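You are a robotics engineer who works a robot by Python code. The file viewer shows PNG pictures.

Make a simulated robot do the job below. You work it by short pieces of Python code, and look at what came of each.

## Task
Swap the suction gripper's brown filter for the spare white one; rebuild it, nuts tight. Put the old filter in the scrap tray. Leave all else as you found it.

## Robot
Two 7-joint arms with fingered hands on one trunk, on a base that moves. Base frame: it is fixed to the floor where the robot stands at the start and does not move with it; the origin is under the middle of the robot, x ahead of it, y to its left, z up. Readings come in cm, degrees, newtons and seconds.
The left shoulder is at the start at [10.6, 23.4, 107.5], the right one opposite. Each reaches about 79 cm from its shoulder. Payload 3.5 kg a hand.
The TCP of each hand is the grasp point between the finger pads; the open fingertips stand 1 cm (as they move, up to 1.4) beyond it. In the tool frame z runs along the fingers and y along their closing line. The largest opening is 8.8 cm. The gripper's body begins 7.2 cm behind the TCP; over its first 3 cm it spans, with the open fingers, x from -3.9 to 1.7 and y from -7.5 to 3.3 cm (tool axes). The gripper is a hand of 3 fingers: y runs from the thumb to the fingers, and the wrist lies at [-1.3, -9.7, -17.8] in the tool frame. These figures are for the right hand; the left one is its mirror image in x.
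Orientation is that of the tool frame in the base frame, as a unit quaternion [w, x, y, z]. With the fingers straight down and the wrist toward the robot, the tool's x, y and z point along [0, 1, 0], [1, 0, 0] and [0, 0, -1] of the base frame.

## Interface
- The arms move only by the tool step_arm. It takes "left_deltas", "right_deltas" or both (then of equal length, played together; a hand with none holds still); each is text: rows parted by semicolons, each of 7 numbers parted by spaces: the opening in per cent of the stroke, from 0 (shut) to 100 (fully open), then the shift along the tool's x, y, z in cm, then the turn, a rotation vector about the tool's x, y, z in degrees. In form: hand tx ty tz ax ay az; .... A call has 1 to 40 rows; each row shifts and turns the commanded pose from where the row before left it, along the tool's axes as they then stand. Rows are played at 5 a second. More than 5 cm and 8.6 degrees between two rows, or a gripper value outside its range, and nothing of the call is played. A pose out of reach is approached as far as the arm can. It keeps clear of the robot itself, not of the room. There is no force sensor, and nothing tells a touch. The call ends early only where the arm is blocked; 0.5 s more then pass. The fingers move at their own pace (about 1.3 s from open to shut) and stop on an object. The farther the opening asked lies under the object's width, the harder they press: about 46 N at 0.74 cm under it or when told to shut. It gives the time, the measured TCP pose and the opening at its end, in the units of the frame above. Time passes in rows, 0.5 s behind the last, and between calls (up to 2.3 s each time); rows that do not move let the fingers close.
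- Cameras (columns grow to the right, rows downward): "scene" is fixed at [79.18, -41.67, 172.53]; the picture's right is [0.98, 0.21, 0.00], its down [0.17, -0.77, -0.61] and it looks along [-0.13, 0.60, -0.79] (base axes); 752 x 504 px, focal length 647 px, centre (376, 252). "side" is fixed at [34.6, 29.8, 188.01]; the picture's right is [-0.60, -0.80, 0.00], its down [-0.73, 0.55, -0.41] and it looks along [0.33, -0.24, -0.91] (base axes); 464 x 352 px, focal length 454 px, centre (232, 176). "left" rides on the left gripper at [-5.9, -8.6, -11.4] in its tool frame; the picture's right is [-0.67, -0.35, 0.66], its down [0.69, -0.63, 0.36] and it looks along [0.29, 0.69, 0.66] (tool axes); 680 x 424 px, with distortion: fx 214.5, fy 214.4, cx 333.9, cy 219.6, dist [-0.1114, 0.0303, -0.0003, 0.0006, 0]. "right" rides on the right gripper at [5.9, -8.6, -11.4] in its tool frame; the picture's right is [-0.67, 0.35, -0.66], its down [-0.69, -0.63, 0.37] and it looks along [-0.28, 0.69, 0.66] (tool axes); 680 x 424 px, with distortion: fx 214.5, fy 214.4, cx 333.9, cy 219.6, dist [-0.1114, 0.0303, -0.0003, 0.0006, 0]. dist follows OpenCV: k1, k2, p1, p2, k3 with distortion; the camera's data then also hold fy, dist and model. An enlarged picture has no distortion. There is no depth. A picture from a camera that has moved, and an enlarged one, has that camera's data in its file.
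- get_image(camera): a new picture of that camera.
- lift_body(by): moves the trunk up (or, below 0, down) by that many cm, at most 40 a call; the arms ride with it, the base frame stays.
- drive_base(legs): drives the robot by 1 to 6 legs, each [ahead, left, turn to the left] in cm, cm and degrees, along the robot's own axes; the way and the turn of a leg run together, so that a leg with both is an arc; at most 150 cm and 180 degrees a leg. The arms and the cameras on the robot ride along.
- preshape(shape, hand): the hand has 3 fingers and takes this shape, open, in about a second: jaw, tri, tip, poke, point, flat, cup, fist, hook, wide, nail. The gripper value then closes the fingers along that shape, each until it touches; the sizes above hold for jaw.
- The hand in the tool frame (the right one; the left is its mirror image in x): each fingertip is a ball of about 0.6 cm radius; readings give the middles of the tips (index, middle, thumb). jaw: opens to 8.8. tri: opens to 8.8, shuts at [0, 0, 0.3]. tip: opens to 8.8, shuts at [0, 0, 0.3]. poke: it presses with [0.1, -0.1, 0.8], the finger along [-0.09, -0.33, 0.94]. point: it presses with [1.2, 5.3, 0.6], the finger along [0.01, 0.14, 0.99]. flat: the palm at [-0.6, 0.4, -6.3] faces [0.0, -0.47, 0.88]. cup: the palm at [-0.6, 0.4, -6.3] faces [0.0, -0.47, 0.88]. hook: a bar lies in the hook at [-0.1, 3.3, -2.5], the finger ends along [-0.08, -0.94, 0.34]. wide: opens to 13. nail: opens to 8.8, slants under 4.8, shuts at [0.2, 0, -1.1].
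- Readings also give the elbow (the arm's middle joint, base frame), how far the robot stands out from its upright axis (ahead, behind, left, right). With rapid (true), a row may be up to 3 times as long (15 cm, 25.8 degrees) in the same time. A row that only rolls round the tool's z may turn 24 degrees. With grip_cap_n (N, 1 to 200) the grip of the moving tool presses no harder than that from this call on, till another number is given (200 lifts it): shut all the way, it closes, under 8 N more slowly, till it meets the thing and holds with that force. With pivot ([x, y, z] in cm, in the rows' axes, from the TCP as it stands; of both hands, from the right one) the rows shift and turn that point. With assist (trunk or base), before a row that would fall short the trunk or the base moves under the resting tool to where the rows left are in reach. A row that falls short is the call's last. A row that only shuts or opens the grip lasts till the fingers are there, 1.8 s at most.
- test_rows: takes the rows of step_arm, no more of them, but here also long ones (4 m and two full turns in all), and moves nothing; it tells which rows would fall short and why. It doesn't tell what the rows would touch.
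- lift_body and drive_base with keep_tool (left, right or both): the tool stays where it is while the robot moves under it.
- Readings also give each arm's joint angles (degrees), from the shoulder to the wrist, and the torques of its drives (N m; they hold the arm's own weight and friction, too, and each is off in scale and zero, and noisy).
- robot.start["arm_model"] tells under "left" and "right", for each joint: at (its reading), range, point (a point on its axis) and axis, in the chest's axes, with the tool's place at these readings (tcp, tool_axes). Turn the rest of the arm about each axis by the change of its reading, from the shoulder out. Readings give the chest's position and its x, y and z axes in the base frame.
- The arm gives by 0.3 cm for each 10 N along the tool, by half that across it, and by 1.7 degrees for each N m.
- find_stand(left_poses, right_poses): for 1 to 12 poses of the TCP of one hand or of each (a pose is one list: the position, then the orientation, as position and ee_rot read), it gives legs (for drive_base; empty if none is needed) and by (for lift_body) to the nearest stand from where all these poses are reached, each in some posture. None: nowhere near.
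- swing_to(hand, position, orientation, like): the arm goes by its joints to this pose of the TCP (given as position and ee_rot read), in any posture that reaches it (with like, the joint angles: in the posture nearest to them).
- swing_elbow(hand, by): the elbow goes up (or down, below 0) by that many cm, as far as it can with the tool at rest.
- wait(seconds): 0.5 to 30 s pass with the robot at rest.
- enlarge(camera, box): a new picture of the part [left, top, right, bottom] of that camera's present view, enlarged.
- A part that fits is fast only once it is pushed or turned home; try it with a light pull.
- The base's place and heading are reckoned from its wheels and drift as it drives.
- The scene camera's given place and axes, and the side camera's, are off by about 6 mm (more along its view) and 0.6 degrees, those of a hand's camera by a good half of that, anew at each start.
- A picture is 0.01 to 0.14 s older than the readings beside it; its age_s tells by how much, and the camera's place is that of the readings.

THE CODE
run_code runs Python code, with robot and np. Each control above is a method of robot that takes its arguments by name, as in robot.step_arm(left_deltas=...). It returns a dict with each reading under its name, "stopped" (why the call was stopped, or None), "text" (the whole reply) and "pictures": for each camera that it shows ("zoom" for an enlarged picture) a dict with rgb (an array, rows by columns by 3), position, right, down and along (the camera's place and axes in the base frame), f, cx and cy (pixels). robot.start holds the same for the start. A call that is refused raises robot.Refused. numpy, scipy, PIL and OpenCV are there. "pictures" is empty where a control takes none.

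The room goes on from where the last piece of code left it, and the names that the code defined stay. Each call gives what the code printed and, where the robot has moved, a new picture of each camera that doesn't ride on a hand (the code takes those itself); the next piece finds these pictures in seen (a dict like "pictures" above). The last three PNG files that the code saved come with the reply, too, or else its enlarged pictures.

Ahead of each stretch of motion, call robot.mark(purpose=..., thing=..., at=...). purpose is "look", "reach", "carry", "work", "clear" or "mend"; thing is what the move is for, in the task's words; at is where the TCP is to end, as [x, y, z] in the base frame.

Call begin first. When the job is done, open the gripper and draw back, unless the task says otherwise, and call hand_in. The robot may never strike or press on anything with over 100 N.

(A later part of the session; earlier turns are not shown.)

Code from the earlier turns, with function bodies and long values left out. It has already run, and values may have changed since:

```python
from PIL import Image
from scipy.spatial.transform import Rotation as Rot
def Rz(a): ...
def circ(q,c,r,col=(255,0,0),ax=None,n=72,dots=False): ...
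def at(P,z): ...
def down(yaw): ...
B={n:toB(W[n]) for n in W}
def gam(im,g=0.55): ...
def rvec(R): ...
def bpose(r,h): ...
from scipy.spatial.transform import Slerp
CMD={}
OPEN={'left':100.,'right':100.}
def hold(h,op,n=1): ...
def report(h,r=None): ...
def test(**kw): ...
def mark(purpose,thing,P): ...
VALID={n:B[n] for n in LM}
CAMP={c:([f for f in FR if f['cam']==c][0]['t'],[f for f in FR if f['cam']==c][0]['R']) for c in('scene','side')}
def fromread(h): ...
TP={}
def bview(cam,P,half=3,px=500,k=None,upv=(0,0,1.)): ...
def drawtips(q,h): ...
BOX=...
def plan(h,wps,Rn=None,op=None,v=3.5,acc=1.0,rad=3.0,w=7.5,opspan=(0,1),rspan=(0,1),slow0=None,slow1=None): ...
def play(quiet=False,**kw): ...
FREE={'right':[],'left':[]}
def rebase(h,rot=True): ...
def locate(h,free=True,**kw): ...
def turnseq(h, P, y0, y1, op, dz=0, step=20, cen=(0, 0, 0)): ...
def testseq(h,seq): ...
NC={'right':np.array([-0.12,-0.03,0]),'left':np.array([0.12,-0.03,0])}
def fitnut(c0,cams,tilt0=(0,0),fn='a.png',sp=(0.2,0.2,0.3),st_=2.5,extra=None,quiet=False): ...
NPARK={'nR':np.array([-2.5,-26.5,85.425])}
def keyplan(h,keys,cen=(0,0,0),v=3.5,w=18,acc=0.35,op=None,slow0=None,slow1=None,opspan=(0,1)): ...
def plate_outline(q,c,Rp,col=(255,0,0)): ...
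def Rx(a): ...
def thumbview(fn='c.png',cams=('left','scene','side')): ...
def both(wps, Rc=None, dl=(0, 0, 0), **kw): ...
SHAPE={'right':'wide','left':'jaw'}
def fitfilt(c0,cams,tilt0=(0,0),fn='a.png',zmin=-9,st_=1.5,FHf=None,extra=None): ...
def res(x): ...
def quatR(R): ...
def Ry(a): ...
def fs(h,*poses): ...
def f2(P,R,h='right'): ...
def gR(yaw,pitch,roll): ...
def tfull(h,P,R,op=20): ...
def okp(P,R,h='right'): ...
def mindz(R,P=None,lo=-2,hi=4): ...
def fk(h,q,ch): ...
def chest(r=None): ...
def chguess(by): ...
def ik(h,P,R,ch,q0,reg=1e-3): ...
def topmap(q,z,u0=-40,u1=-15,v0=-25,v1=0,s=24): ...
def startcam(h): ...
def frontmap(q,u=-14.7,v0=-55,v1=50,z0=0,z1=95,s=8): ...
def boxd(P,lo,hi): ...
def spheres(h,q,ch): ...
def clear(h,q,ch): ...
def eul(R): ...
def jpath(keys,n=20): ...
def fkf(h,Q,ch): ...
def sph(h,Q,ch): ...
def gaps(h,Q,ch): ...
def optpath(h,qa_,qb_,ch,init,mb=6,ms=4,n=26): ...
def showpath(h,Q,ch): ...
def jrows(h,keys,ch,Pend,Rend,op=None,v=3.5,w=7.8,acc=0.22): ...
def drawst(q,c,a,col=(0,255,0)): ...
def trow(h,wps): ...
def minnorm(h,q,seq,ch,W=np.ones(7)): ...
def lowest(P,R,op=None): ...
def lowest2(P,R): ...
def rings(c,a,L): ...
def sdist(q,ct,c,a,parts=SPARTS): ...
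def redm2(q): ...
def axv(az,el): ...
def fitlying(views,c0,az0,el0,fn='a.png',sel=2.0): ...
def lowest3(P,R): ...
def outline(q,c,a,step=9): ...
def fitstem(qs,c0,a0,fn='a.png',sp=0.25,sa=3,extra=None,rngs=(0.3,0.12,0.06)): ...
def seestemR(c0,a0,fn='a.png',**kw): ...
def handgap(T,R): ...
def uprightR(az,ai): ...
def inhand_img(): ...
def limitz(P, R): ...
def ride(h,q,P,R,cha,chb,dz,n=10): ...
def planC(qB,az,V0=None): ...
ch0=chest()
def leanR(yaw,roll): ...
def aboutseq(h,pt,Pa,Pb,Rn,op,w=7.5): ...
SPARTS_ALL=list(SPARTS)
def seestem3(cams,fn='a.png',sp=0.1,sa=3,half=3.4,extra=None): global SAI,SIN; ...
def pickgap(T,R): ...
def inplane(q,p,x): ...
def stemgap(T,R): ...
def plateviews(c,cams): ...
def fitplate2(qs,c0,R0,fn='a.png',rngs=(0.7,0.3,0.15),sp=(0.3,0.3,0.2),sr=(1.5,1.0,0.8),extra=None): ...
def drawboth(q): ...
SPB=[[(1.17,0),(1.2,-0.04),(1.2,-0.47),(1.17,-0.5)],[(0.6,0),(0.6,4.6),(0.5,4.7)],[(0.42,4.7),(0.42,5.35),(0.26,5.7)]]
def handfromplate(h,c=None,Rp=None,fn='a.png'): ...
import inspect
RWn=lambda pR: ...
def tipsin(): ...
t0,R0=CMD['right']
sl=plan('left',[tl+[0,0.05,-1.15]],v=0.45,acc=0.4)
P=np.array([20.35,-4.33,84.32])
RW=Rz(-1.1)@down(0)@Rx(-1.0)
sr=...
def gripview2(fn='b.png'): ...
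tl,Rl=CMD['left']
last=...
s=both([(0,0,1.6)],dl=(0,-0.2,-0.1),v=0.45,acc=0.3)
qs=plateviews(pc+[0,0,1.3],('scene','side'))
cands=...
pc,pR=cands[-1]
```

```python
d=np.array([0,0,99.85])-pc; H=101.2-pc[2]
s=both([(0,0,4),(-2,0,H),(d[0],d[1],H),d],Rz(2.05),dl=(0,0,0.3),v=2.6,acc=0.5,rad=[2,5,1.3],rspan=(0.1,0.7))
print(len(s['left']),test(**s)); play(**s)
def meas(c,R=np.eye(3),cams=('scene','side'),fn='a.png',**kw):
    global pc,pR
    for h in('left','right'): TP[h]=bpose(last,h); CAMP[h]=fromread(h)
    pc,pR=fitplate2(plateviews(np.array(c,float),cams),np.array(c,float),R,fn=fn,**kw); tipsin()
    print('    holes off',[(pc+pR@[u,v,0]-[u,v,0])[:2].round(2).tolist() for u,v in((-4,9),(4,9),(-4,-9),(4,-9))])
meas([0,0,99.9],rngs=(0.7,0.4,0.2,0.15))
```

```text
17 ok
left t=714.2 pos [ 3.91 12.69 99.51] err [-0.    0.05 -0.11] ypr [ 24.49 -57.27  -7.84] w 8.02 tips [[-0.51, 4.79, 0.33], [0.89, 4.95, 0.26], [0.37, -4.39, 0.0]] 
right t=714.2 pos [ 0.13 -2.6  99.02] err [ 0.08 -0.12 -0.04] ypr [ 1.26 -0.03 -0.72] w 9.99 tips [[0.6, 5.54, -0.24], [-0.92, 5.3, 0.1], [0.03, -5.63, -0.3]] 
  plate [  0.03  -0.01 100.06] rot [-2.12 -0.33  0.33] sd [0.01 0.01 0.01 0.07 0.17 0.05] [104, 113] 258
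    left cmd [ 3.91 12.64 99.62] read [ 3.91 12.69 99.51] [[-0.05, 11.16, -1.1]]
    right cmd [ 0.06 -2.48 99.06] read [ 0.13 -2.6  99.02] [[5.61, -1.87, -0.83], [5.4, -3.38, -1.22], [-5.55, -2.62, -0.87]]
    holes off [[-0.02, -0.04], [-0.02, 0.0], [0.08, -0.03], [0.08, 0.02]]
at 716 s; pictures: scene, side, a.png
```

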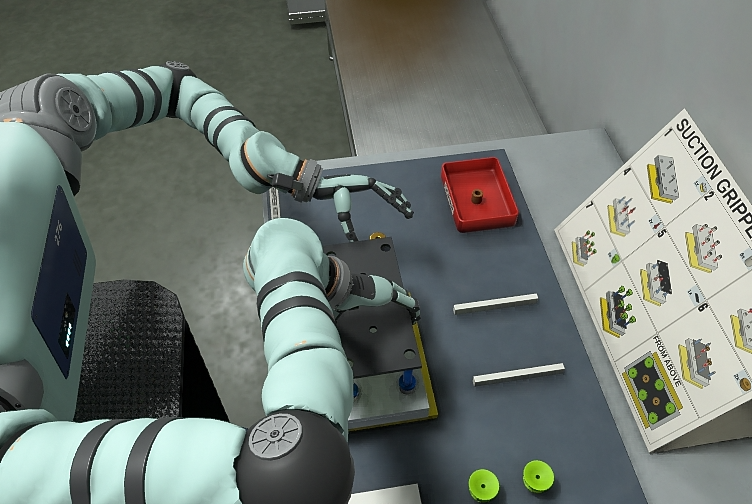

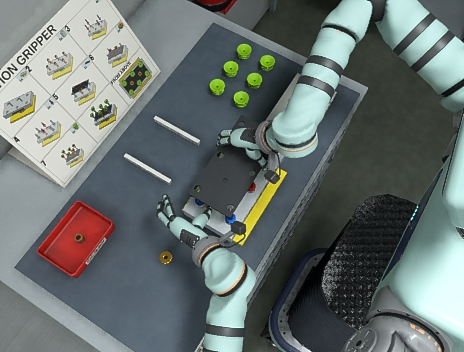

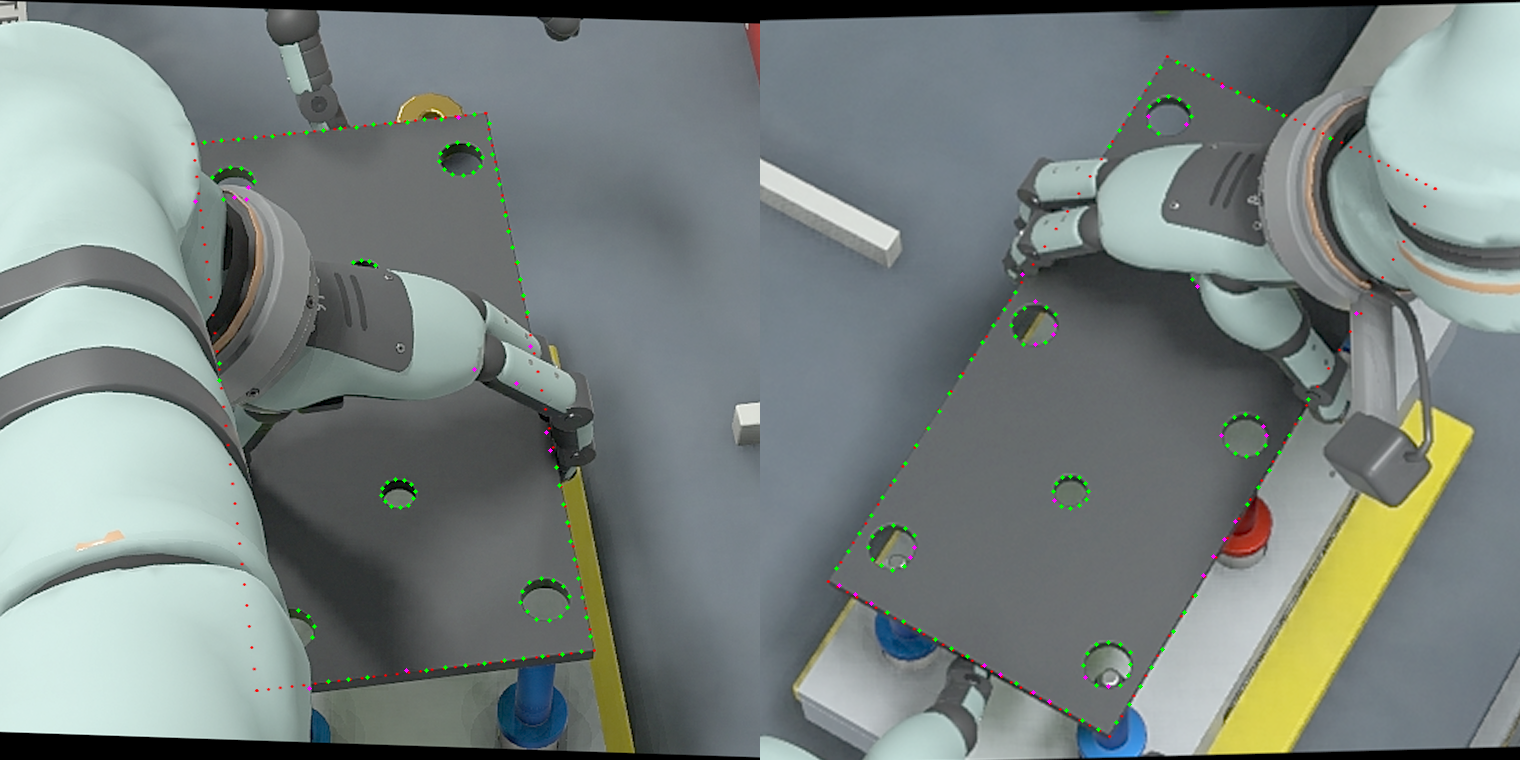

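```python
def lower(z,v=0.5,gain=1.0,lev=0.9):
    rz=np.degrees(rvec(pR)); dz=-np.radians(rz[0])*13.6*lev
    d=np.array([-pc[0]*gain,-pc[1]*gain,z-pc[2]-dz*2.6/13.6]); k=min(0.6,0.35/abs(d[2]))
    s=both([d*[1,1,k],d],Rz(-rz[2]*gain),dl=(0,0,dz),v=v,acc=0.3,rad=0.25,rspan=(0,max(k,0.3)),w=3); play(**s,quiet=True); print('  rows',len(s['left']),'t',last['time_s'],'tips',last['right_fingertips'],last['left_fingertips'][2])
lower(98.45); meas([0,0,98.45],fn='p1.png',rngs=(0.5,0.25,0.15))
off=max(np.abs((pc+pR@[u,v,0]-[u,v,0])[:2]).max() for u,v in((-4,9),(4,9),(-4,-9),(4,-9)))
if off<0.25 and abs(pc[2]-98.45)<0.4 and np.abs(np.degrees(rvec(pR))[:2]).max()<2.5:
    lower(95.85,gain=0.8); meas([0,0,95.85],fn='a.png',rngs=(0.5,0.25,0.15))
```

```text
rows 5 t 719.2 tips [[0.45, 5.59, -0.14], [-1.07, 5.35, 0.11], [-0.03, -5.78, -0.28]] [0.44, -4.46, 0.03]
  plate [-0.03 -0.08 98.41] rot [ 0.27 -0.28 -0.36] sd [0.01 0.01 0.01 0.07 0.19 0.04] [102, 114] 262
    left cmd [ 3.96 12.63 98.38] read [ 4.02 12.59 98.25] [[-0.07, 11.05, -1.26]]
    right cmd [ 0.01 -2.47 97.37] read [ 0.07 -2.55 97.38] [[5.69, -1.93, -0.85], [5.48, -3.45, -1.09], [-5.67, -2.6, -0.78]]
    holes off [[0.03, -0.05], [0.02, -0.1], [-0.09, -0.05], [-0.09, -0.1]]
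  rows 7 t 723.9 tips [[0.45, 5.59, -0.14], [-1.07, 5.35, 0.11], [0.0, -5.67, -0.25]] [0.44, -4.46, 0.03]
  plate [-0.02  0.04 95.82] rot [0.3  0.02 0.12] sd [0.01 0.01 0.02 0.09 0.24 0.05] [83, 91] 220
    left cmd [ 3.92 12.72 95.77] read [ 3.91 12.75 95.58] [[-0.09, 11.09, -1.35]]
    right cmd [ 0.05 -2.41 94.81] read [ 0.17 -2.48 94.67] [[5.77, -1.96, -0.95], [5.56, -3.49, -1.2], [-5.48, -2.64, -0.94]]
    holes off [[-0.04, 0.03], [-0.04, 0.05], [-0.0, 0.03], [-0.0, 0.05]]
at 725 s; pictures: scene, side, p1.png, a.png
```

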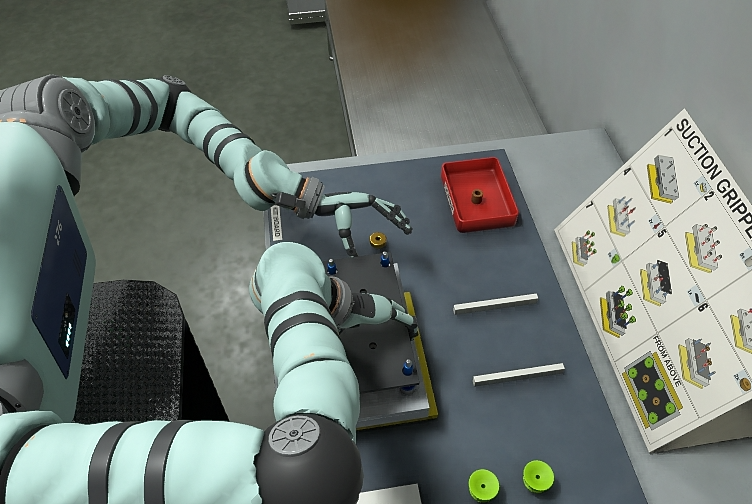

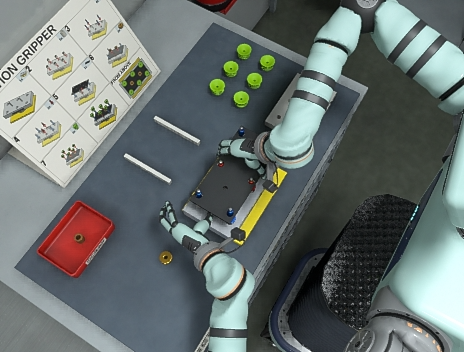

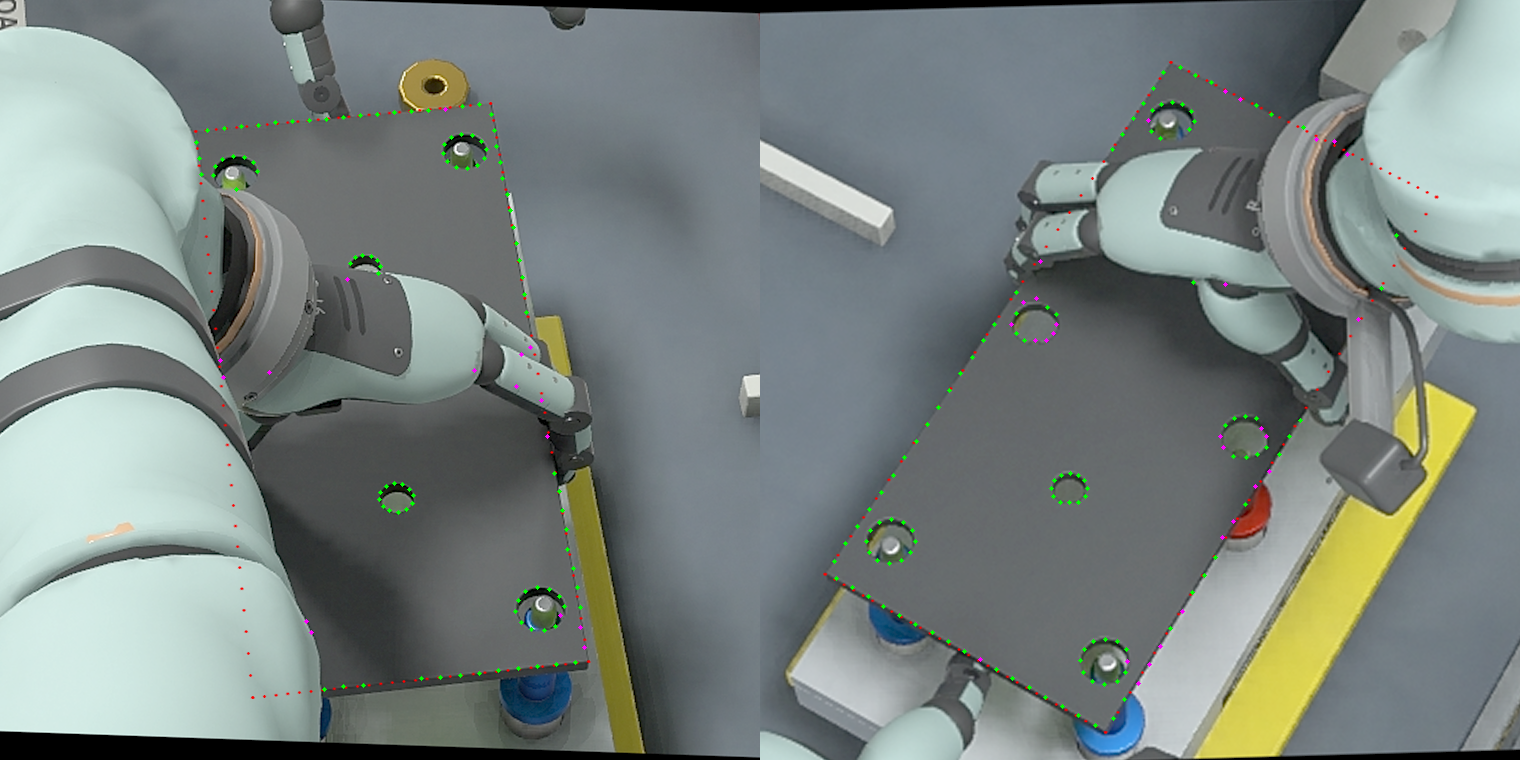

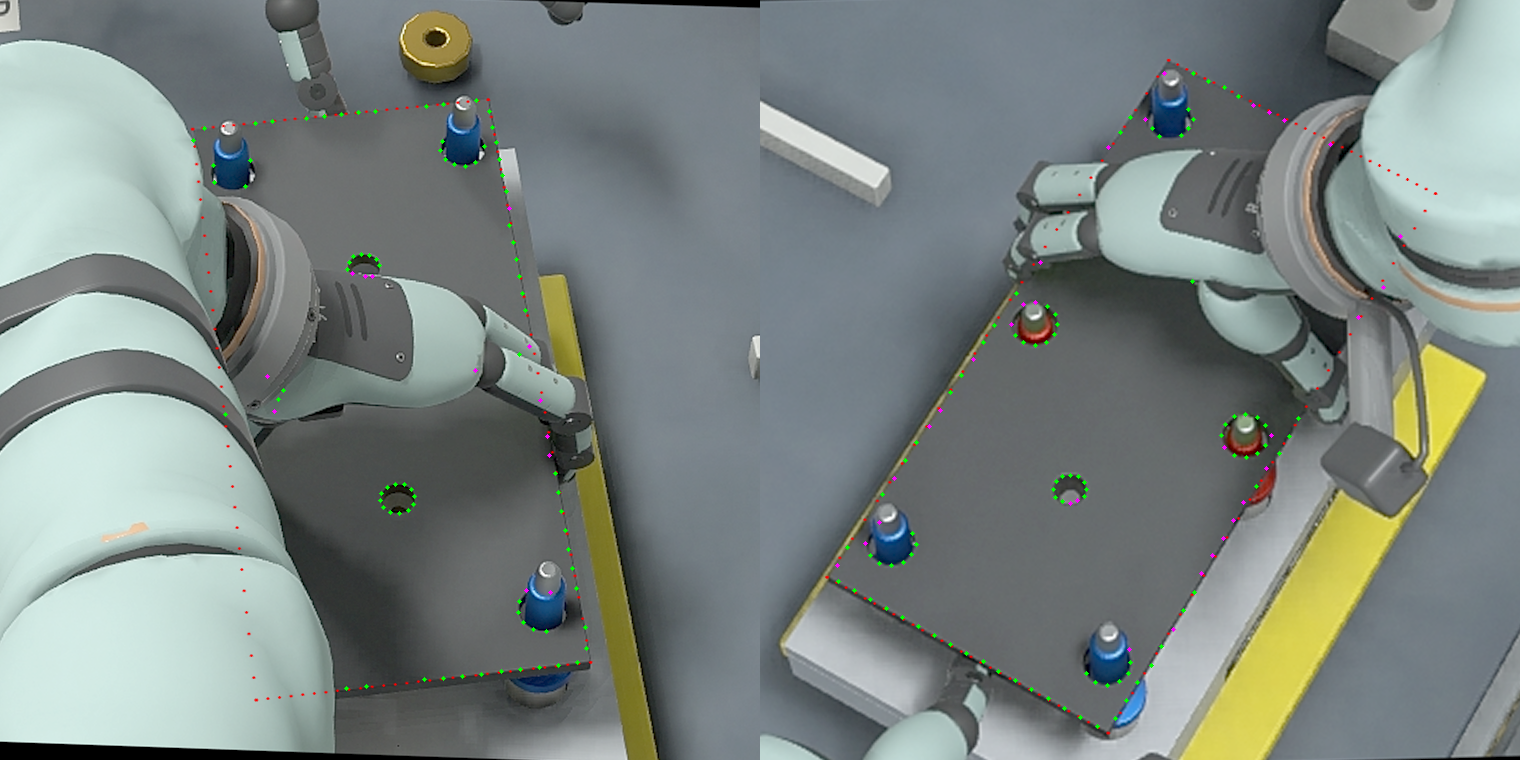

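```python
lower(93.36,gain=0.7,v=0.45); meas([0,0,93.39],fn='a.png',rngs=(0.5,0.25,0.15))
```

```text
rows 7 t 729.2 tips [[0.45, 5.59, -0.14], [-1.07, 5.35, 0.11], [0.0, -5.67, -0.25]] [0.44, -4.46, 0.03]
  plate [-0.06  0.06 93.4 ] rot [-0.11 -0.12 -0.27] sd [0.01 0.01 0.02 0.09 0.23 0.05] [83, 81] 207
    left cmd [ 3.95 12.68 93.26] read [ 3.97 12.85 93.25] [[-0.07, 11.18, -1.18]]
    right cmd [ 0.06 -2.44 92.36] read [ 0.11 -2.57 92.38] [[5.76, -2.04, -0.86], [5.56, -3.57, -1.11], [-5.49, -2.78, -0.81]]
    holes off [[-0.02, 0.08], [-0.02, 0.05], [-0.1, 0.08], [-0.1, 0.05]]
at 731 s; pictures: scene, side, a.png
```

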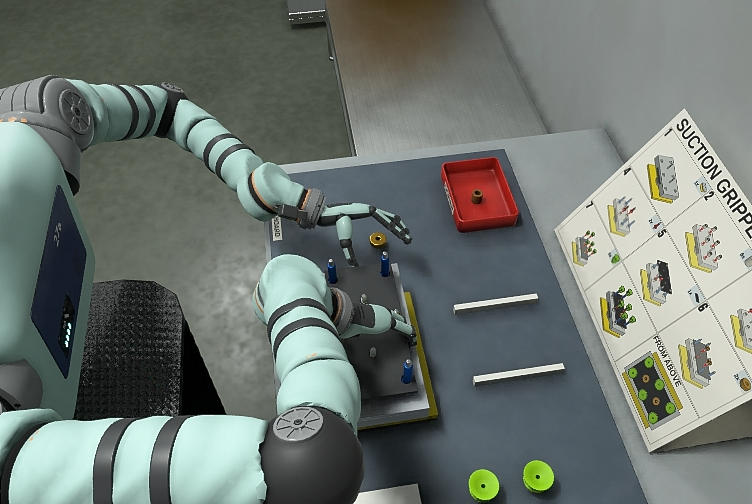

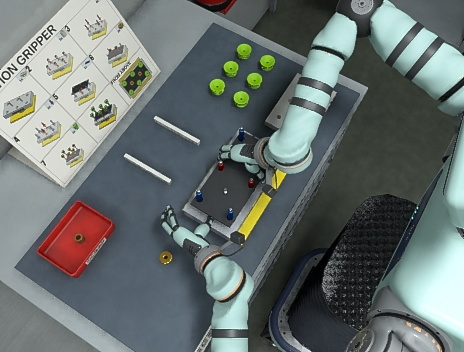

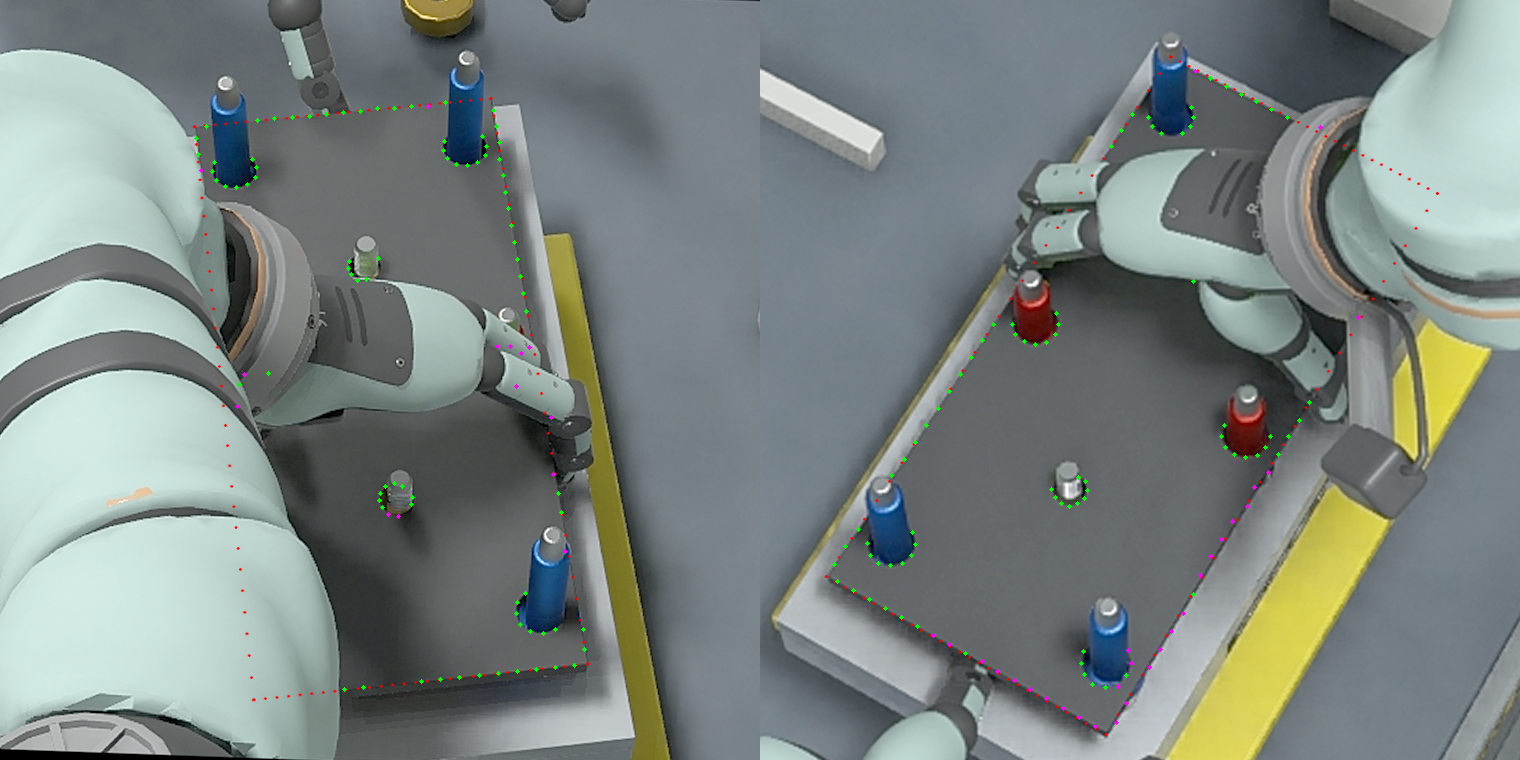

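```python
tl,Rl=CMD['left']; t0,R0=CMD['right']
PNR=NPARK['nR']; PNL=NPARK['nL']
# left: unload, slide out along the thumb, swing upright over its nut
sl1=[(100,tl+[0,0.2,-0.15],Rl),(100,tl+[0,0.55,-0.3],Rl),(100,tl+[-0.1,0.9,-0.25],Rl),(100,tl+[-0.4,1.6,0.15],Rl)]
sr1=[(68,t0-[0,0,0.05],R0),(68,t0-[0,0,0.08],R0),(80,t0-[0,0,0.08],R0),(90,t0-[0,0,0.08],R0)]
keep=dict(CMD); ko=dict(OPEN)
CMD['left']=sl1[-1][1:]; CMD['right']=sr1[-1][1:]; OPEN['right']=90
GL=at(PNL,88.0)-down(0)@NC['left']; GR=at(PNR,90.5)-down(25)@NC['right']
sl2=plan('left',[tl+[-1.2,3.2,1.3],[3.5,20.5,96],GL+[0,0,3],GL],down(0),op=48,v=2.6,acc=0.6,rad=[1.5,4,2],rspan=(0.12,0.9),opspan=(0.25,0.9))
sr2=plan('right',[t0+[0,0,8.3],[-1.8,-22,101],GR+[0,0,3],GR],down(25),op=68,v=3.2,acc=0.6,rad=[2.2,7,2],slow0=(1.2,0.8),rspan=(0.35,0.95),opspan=(0.4,0.8))
CMD.update(keep); OPEN.update(ko)
print(len(sl2),len(sr2),test(left=sl1+sl2),test(right=sr1+sr2))
for o,P,R in sr2[:10]: print(round(o),P.round(1))
mark('clear','black plate',t0+[0,0,8])
play(left=sl1,right=sr1)
pc,pR=fitplate2(plateviews(np.array([0,0,93.39]),('scene','side')),np.array([0,0,93.39]),np.eye(3),fn='a.png',rngs=(0.4,0.2,0.15)); tipsin()
assert abs(pc[2]-93.39)<0.12 and last['right_fingertips'][2][1]<-6.2 and last['right_fingertips'][0][1]>6.1
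mark('reach','right nut',at(PNR,86.75))
r=play(left=sl2,right=sr2); print(r['left_joint angles'],r['right_joint angles'])
```

```text
19 17 ok ok
90 [ 0.1 -2.4 92.8]
90 [ 0.1 -2.4 93.6]
90 [ 0.1 -2.4 94.8]
90 [ 0.1 -2.4 96.6]
90 [ 0.1 -2.5 98.9]
90 [ -0.1  -4.5 100.7]
90 [ -0.4  -7.7 100.8]
89 [ -0.7 -10.8 100.8]
84 [ -1.  -14.  100.9]
79 [ -1.3 -17.2 100.8]
left t=734.6 pos [ 3.69 14.37 93.2 ] err [ 0.14  0.09 -0.21] ypr [ 24.65 -57.35  -7.8 ] w 8.18 tips [[-0.51, 4.79, 0.33], [0.89, 4.95, 0.26], [0.01, -5.02, 0.13]] 
right t=734.6 pos [-0.02 -2.51 92.23] err [-0.08 -0.07 -0.05] ypr [ 1.16 -0.   -0.56] w 11.97 tips [[0.6, 6.6, -0.86], [-0.94, 6.38, -0.55], [-0.03, -6.69, -0.86]] 
  plate [-0.06  0.08 93.37] rot [-0.   -0.07 -0.02] sd [0.01 0.01 0.02 0.1  0.24 0.05] [82, 92] 206
    left cmd [ 3.55 14.28 93.41] read [ 3.69 14.37 93.2 ] [[-0.71, 12.13, -1.0]]
    right cmd [ 0.06 -2.44 92.28] read [-0.02 -2.51 92.23] [[6.62, -1.85, -0.23], [6.43, -3.39, -0.54], [-6.66, -2.75, -0.34]]
left t=740.8 pos [ 5.19 22.63 87.78] err [ 0.11 -0.02 -0.22] ypr [ 0.02 -0.45  0.1 ] w 4.12 tips [[-0.43, 2.76, 0.3], [0.89, 2.68, 0.26], [-0.01, -2.66, 0.33]] 
right t=740.8 pos [ -2.19 -26.48  90.31] err [ 0.17 -0.12 -0.19] ypr [25.14  0.56  0.21] w 8.73 tips [[0.56, 4.88, 0.25], [-0.91, 4.92, 0.37], [0.03, -5.06, 0.04]] 
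[57.1, 67.7, -65.9, 115.6, 58.7, -74.3, 93.8] [84.1, 88.0, -103.1, 128.0, -146.4, 37.0, -128.8]
at 741 s; pictures: scene, side, a.png
```

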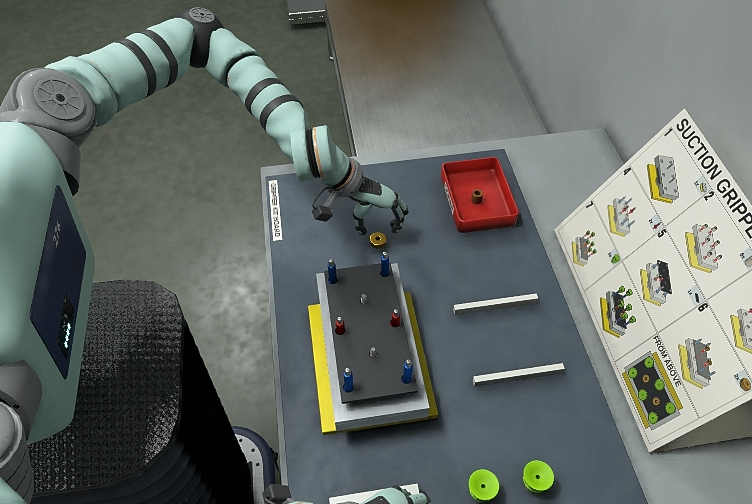

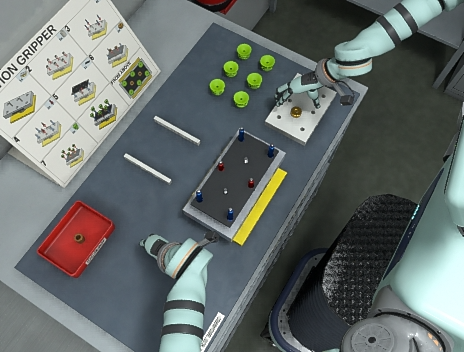

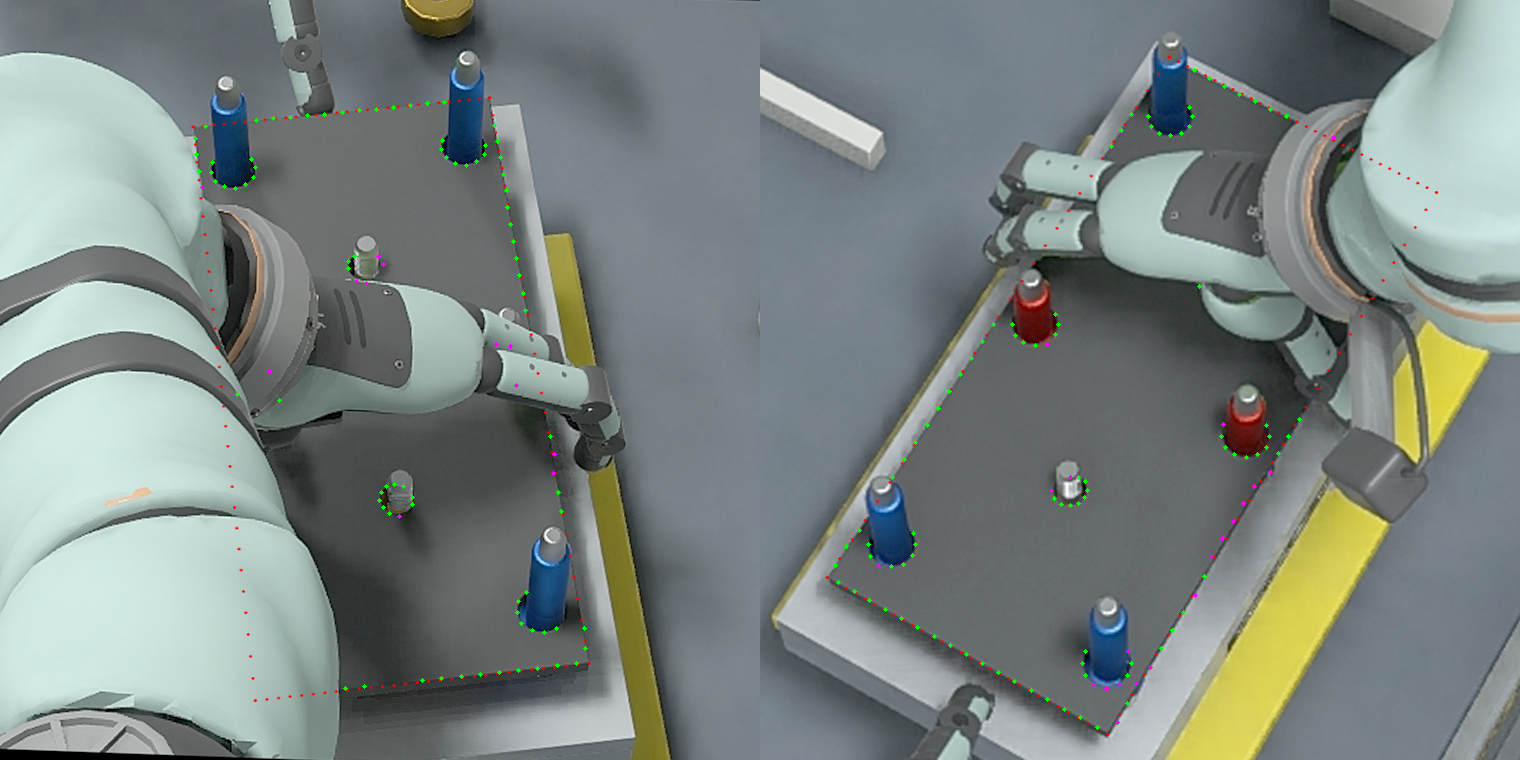

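```python
r=robot.preshape(shape='jaw',hand='right'); last=r; OPEN['right']=100; SHAPE['right']='jaw'; report('right')
pc,pR=fitplate2(plateviews(np.array([0,0,93.39]),('scene','side')),np.array([0,0,93.39]),np.eye(3),fn='p1.png',rngs=(0.4,0.2,0.15))
print(BOX['plate'],VALID.keys())
FREE['left']=[]; FREE['right']=[]; locate('left'); locate('right')
cR,RoR,phR=fitnut(NPARK['nR'],('right','side'),fn='a.png'); cL,RoL,phL=fitnut(NPARK['nL'],('left','scene'),fn='b.png')
for n in('cNL','cFL','cNM','cFM','cNR','cFR'):
    SPARTS=SPARTS_ALL[:3] if 'M' in n else SPB; c0=at(B[n],92.85)
    fitstem([bview(cam,c0+[0,0,2],4,500) for cam in('scene','side')],c0,np.array([0,0,1.]),fn='s_%s.png'%n,sp=0.1,sa=1.5)
Image.fromarray(np.vstack([np.hstack([np.asarray(Image.open('s_%s.png'%n).resize((600,300))) for n in row]) for row in(('cFL','cFM','cFR'),('cNL','cNM','cNR'))])).save('c.png')
Image.open('a.png').save('p2.png'); Image.open('b.png').save('p3.png')
print(robot.start['arm_model']['right'].keys() if isinstance(robot.start['arm_model']['right'],dict) else '', [j['range'] for j in robot.start['arm_model']['right']['joints']] if 'joints' in robot.start['arm_model']['right'] else '')
```

```text
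right t=741.7 pos [ -2.19 -26.48  90.31] err [ 0.17 -0.12 -0.19] ypr [25.14  0.56  0.21] w 8.73 tips [[0.56, 4.88, 0.25], [-0.91, 4.92, 0.37], [0.03, -5.06, 0.04]] 
  plate [-0.06  0.09 93.36] rot [-0.07 -0.19 -0.01] sd [0.   0.01 0.01 0.07 0.19 0.04] [137, 121] 303
[-5.2, 5.2, -11, 11, 93.39] dict_keys(['hole0', 'hole1', 'hole2', 'hole3', 'hole4', 'hole5', 'p5', 'p2', 'p4', 'p1', 'p3', 'p0'])
  left see: 0/0 pts 9/9 edges rms 0.05 sd 0.107 tcp [ 5.19 22.64 87.79] [ 0.04 -0.44  0.11] vs read [-0.    0.02 -0.  ] vs cmd [ 0.11 -0.01 -0.21]
  right see: 3/3 pts 28/28 edges rms 0.51 sd 0.008 tcp [ -2.21 -26.46  90.35] [25.15  0.59  0.49] vs read [-0.02  0.02  0.04] vs cmd [ 0.15 -0.1  -0.15]
  nut fit: top [ -2.301 -26.506  87.061] tilt [0.3 1.3] angle 5.2 [189, 178]
  nut fit: top [ 5.06  22.755 85.028] tilt [0.5 1.1] angle 23.3 [145, 174]
  stem [-4.052  8.942 92.766] axis [-0.001  0.001  1.   ] az 118.4 el 89.9 sd [0.01 0.03 0.03 0.45 0.2 ] [25, 12]
  stem [ 3.996  9.005 92.817] axis [-0.008 -0.     1.   ] az -177.2 el 89.5 sd [0.02 0.04 0.03 0.59 0.31] [23, 15]
  stem [-4.023 -0.018 92.775] axis [0.024 0.014 1.   ] az 31.3 el 88.4 sd [0.01 0.03 0.05 0.74 0.41] [13, 6]
  stem [ 4.069 -0.028 92.787] axis [0.    0.009 1.   ] az 88.4 el 89.5 sd [0.01 0.02 0.02 0.45 0.29] [21, 7]
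  stem [-4.013 -9.018 92.689] axis [0.015 0.004 1.   ] az 16.1 el 89.1 sd [0.01 0.03 0.03 0.35 0.22] [18, 15]
  stem [ 4.071 -9.006 92.779] axis [-0.006  0.003  1.   ] az 148.9 el 89.6 sd [0.01 0.03 0.03 0.45 0.23] [24, 13]
dict_keys(['at', 'range', 'point', 'axis', 'slides', 'tcp', 'tool_axes'])
at 742 s; pictures: scene, side, c.png, p2.png, p3.png
```

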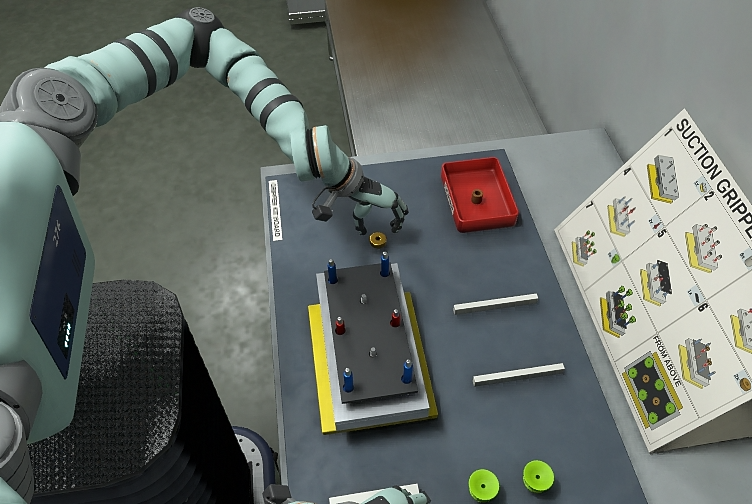

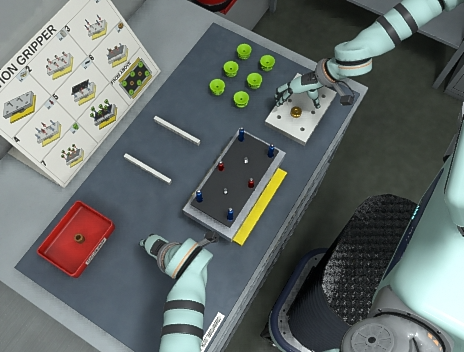

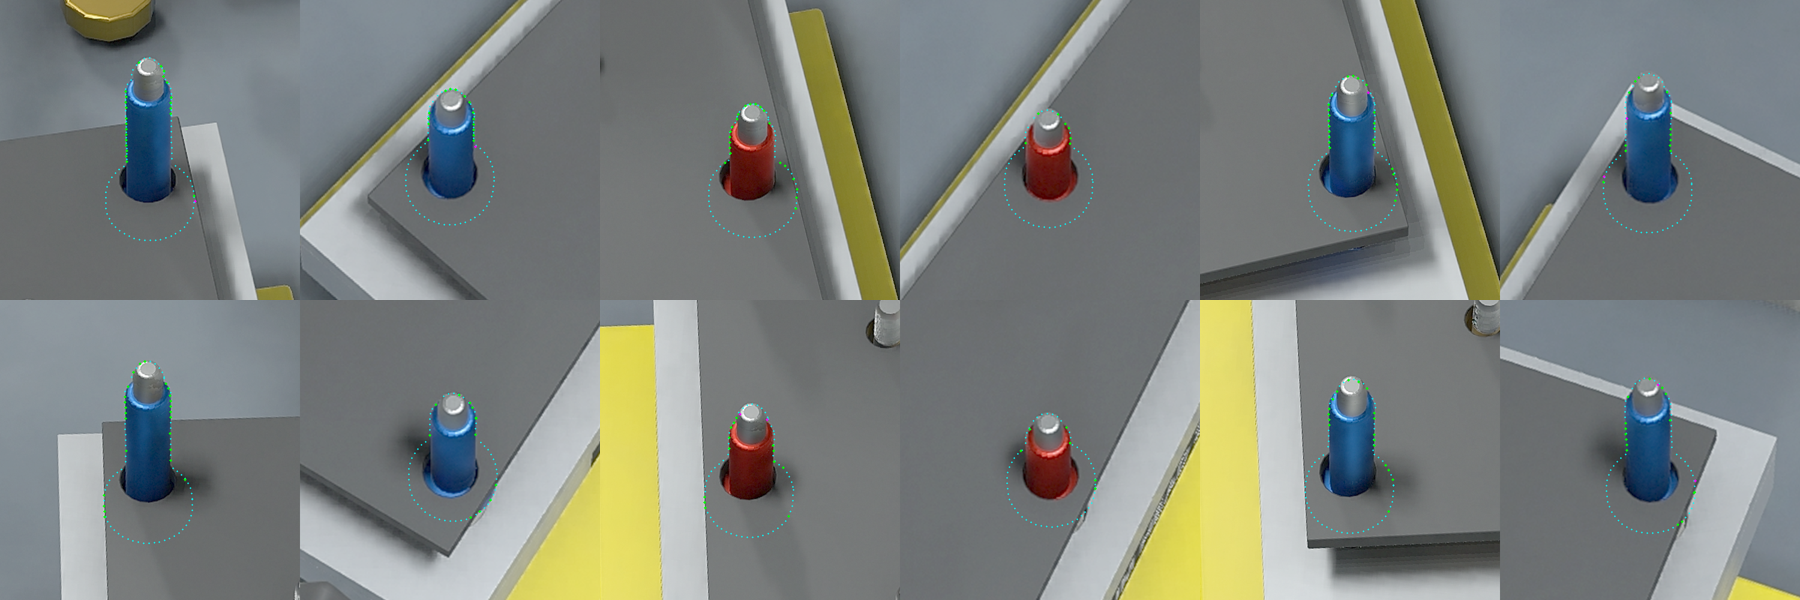

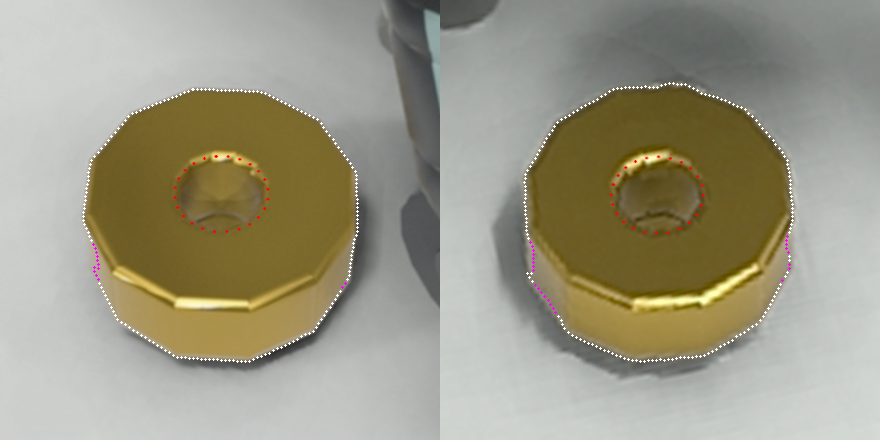

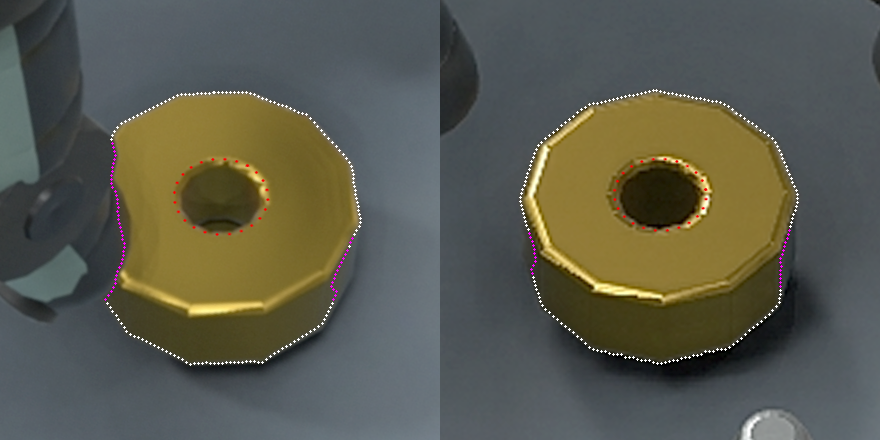

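```python
NPARK['nR']=cR.copy(); NPARK['nL']=cL.copy()
ims=[]
for n in('nR','nL'):
    for cam in('scene','side'):
        q=bview(cam,at(B[n],94.4),1.4,420); circ(q,at(B[n],94.87),0.3,dots=True,n=20,col=(0,255,255)); circ(q,[pc[0],pc[1]+B[n][1],93.38],0.55,dots=True,n=24); ims.append(gam(q['rgb'],.7))
Image.fromarray(np.hstack(ims)).save('a.png')
rebase('right'); cen=NC['right']; G=at(cR,cR[2]-0.32)-down(22)@cen
s0=plan('right',[G+[0,0,1.5],G],down(22),op=44,v=1.2,acc=0.5,rad=1,opspan=(0,0.6),rspan=(0,0.6))
keep=dict(CMD); CMD['right']=(G,down(22))
def nutback(yend=190,zend=96.75): return keyplan('right',[(0,0,0,22),(-2.3,-26,93,22),(-1.6,-19,100.5,16),(-0.5,-8,101.8,12),(0,-4.6,99.5,30),(0,-4.5,97.5,70),(0,-4.5,97.2,150),(0,-4.5,zend,yend)],cen=cen,op=0,slow0=(0.8,0.6))
s1=nutback(); CMD.update(keep)
s2=[(0,s1[-1][1]-[0,0,1.5],s1[-1][2])]+turnseq('right',at(B['nR'],95.2),190,-10,0,step=24,cen=cen)
print(len(s0),len(s1),len(s2),testseq('right',[s0[-1]]+s1[1::2]+[s1[-1]]+s2))
print(robot.start['arm_model']['right']['range'])
Q=minnorm('right',last['right_joint angles'],s0+s1+s2,ch0)
for q_ in Q[::4]: print(np.round(q_,0))
```

```text
5 27 12 right hand would fall short: row 11, 12, 13, 14, 15, 16, 17, 18, 19, 20, 21, 22, 23 (row 11: joint 7 at its end (1 is at the shoulder); short by 0.2 cm and 22.0 degrees; another posture of the arm reaches the last pose; with assist the robot looks for a place from which the rows are in reach)
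[[-66.0, 170.0], [-23.0, 147.0], [-147.0, 147.0], [2.0, 144.0], [-164.0, 164.0], [-164.0, 164.0], [-172.0, 172.0]]
[  84.   87. -103.  127. -147.   37. -128.]
[  77.   83. -101.  125. -159.   40. -119.]
[  88.   89. -102.  130. -145.   43. -128.]
[ 102.   74.  -95.  133. -141.   69. -119.]
[ 104.   54.  -93.  123. -142.   72. -117.]
[ 100.   56.  -94.  118. -124.   47. -147.]
[  96.   54.  -92.  104.  -76.   45. -224.]
[ 100.   33.  -94.   71.  -72.  104. -324.]
[ 104.   23. -104.   62.  -82.  119. -360.]
[  91.   45.  -87.   86.  -69.   73. -277.]
[ 106.   51. -105.  119. -141.   49. -117.]
at 742 s; pictures: scene, side, a.png
```

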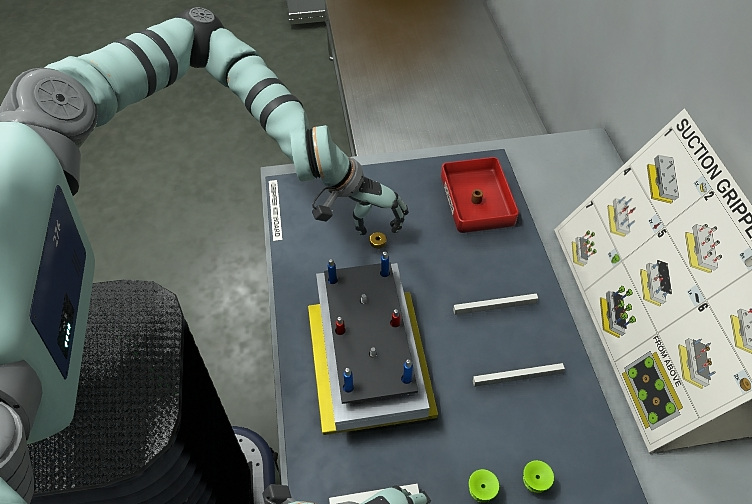

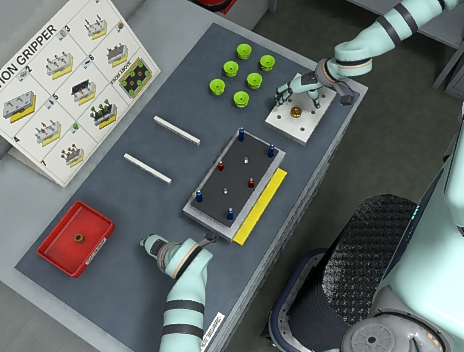

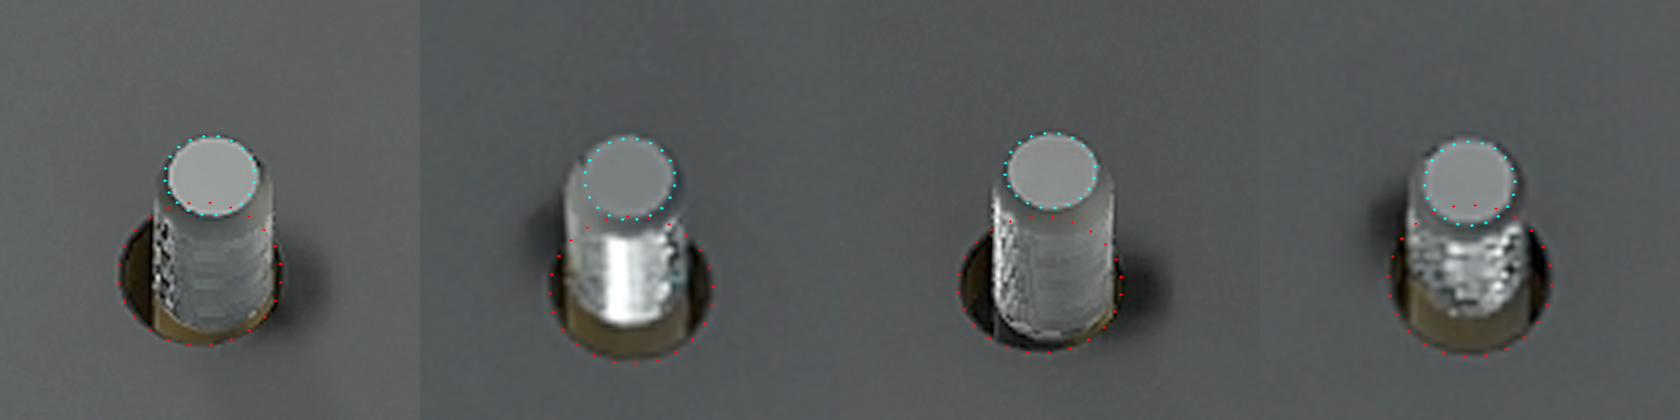

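```python
def yawrange(h,n,y0,pre):
    out=[]
    for sg in(1,-1):
        ys=[y0+sg*12*k for k in range(1,24)]
        seq=pre+[(44,at(B[n],94.9)-down(y)@NC[h],down(y)) for y in ys]
        t_=testseq(h,seq)
        import re
        m=re.search(r'row (\d+)',t_); out.append((ys[int(m.group(1))-len(pre)-2] if m and 'every row' not in t_ else ys[-1], t_[t_.find('('):][:70]))
    return out
pre=[(44,np.array(p,float),down(y)) for p,y in(((-2.3,-26,93),22),((-1.6,-19,100.5),16),((-0.5,-8,101.8),12),((0,-4.5,99),10),((0,-4.5,95),10))]
print('right on nR',yawrange('right','nR',10,pre))
pre=[(44,np.array(p,float),down(y)) for p,y in(((5,22.6,93),0),((3.5,19,100.5),0),((0.6,8,102),0),((0,4.5,99),0),((0,4.5,95),0))]
print('left on nL',yawrange('left','nL',0,pre))
pre=pre[:4]+[(44,np.array(p,float),down(y)) for p,y in(((0,-4.5,98),0),((0,-4.5,95),0))]
print('left on nR',yawrange('left','nR',0,pre))
print(robot.start['arm_model']['left']['range'], robot.start['right_joint angles'] if 'right_joint angles' in robot.start else robot.start['arm_model']['right']['at'])
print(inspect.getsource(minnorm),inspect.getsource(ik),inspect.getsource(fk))
```

```text
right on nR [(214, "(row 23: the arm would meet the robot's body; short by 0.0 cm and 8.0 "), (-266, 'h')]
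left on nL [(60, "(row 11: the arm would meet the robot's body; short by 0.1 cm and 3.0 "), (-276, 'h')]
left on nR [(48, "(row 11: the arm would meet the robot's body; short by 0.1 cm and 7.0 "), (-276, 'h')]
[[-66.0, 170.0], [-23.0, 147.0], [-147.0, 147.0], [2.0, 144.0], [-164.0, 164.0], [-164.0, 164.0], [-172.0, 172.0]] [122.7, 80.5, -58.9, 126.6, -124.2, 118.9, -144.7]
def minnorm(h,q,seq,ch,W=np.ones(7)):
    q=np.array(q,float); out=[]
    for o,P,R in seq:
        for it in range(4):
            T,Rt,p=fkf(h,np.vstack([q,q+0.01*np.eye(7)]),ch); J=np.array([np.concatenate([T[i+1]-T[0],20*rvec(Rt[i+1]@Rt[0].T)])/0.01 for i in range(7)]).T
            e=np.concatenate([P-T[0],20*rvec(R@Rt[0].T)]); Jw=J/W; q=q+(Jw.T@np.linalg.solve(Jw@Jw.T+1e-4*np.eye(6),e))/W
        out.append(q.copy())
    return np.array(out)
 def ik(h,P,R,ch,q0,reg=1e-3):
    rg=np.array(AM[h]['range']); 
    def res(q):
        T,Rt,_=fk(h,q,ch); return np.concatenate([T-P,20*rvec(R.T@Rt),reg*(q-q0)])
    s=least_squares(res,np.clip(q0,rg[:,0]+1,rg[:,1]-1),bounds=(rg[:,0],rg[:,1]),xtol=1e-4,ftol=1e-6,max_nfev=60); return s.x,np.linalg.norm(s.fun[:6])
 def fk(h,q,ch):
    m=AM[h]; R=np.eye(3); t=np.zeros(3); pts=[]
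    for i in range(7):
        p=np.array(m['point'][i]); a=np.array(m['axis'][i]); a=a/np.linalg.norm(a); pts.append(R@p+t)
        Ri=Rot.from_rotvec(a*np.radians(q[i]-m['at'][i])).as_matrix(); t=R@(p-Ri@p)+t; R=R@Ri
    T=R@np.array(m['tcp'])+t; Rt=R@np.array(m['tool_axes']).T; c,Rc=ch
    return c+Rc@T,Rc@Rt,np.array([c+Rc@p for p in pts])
at 742 s; pictures: scene, side
```

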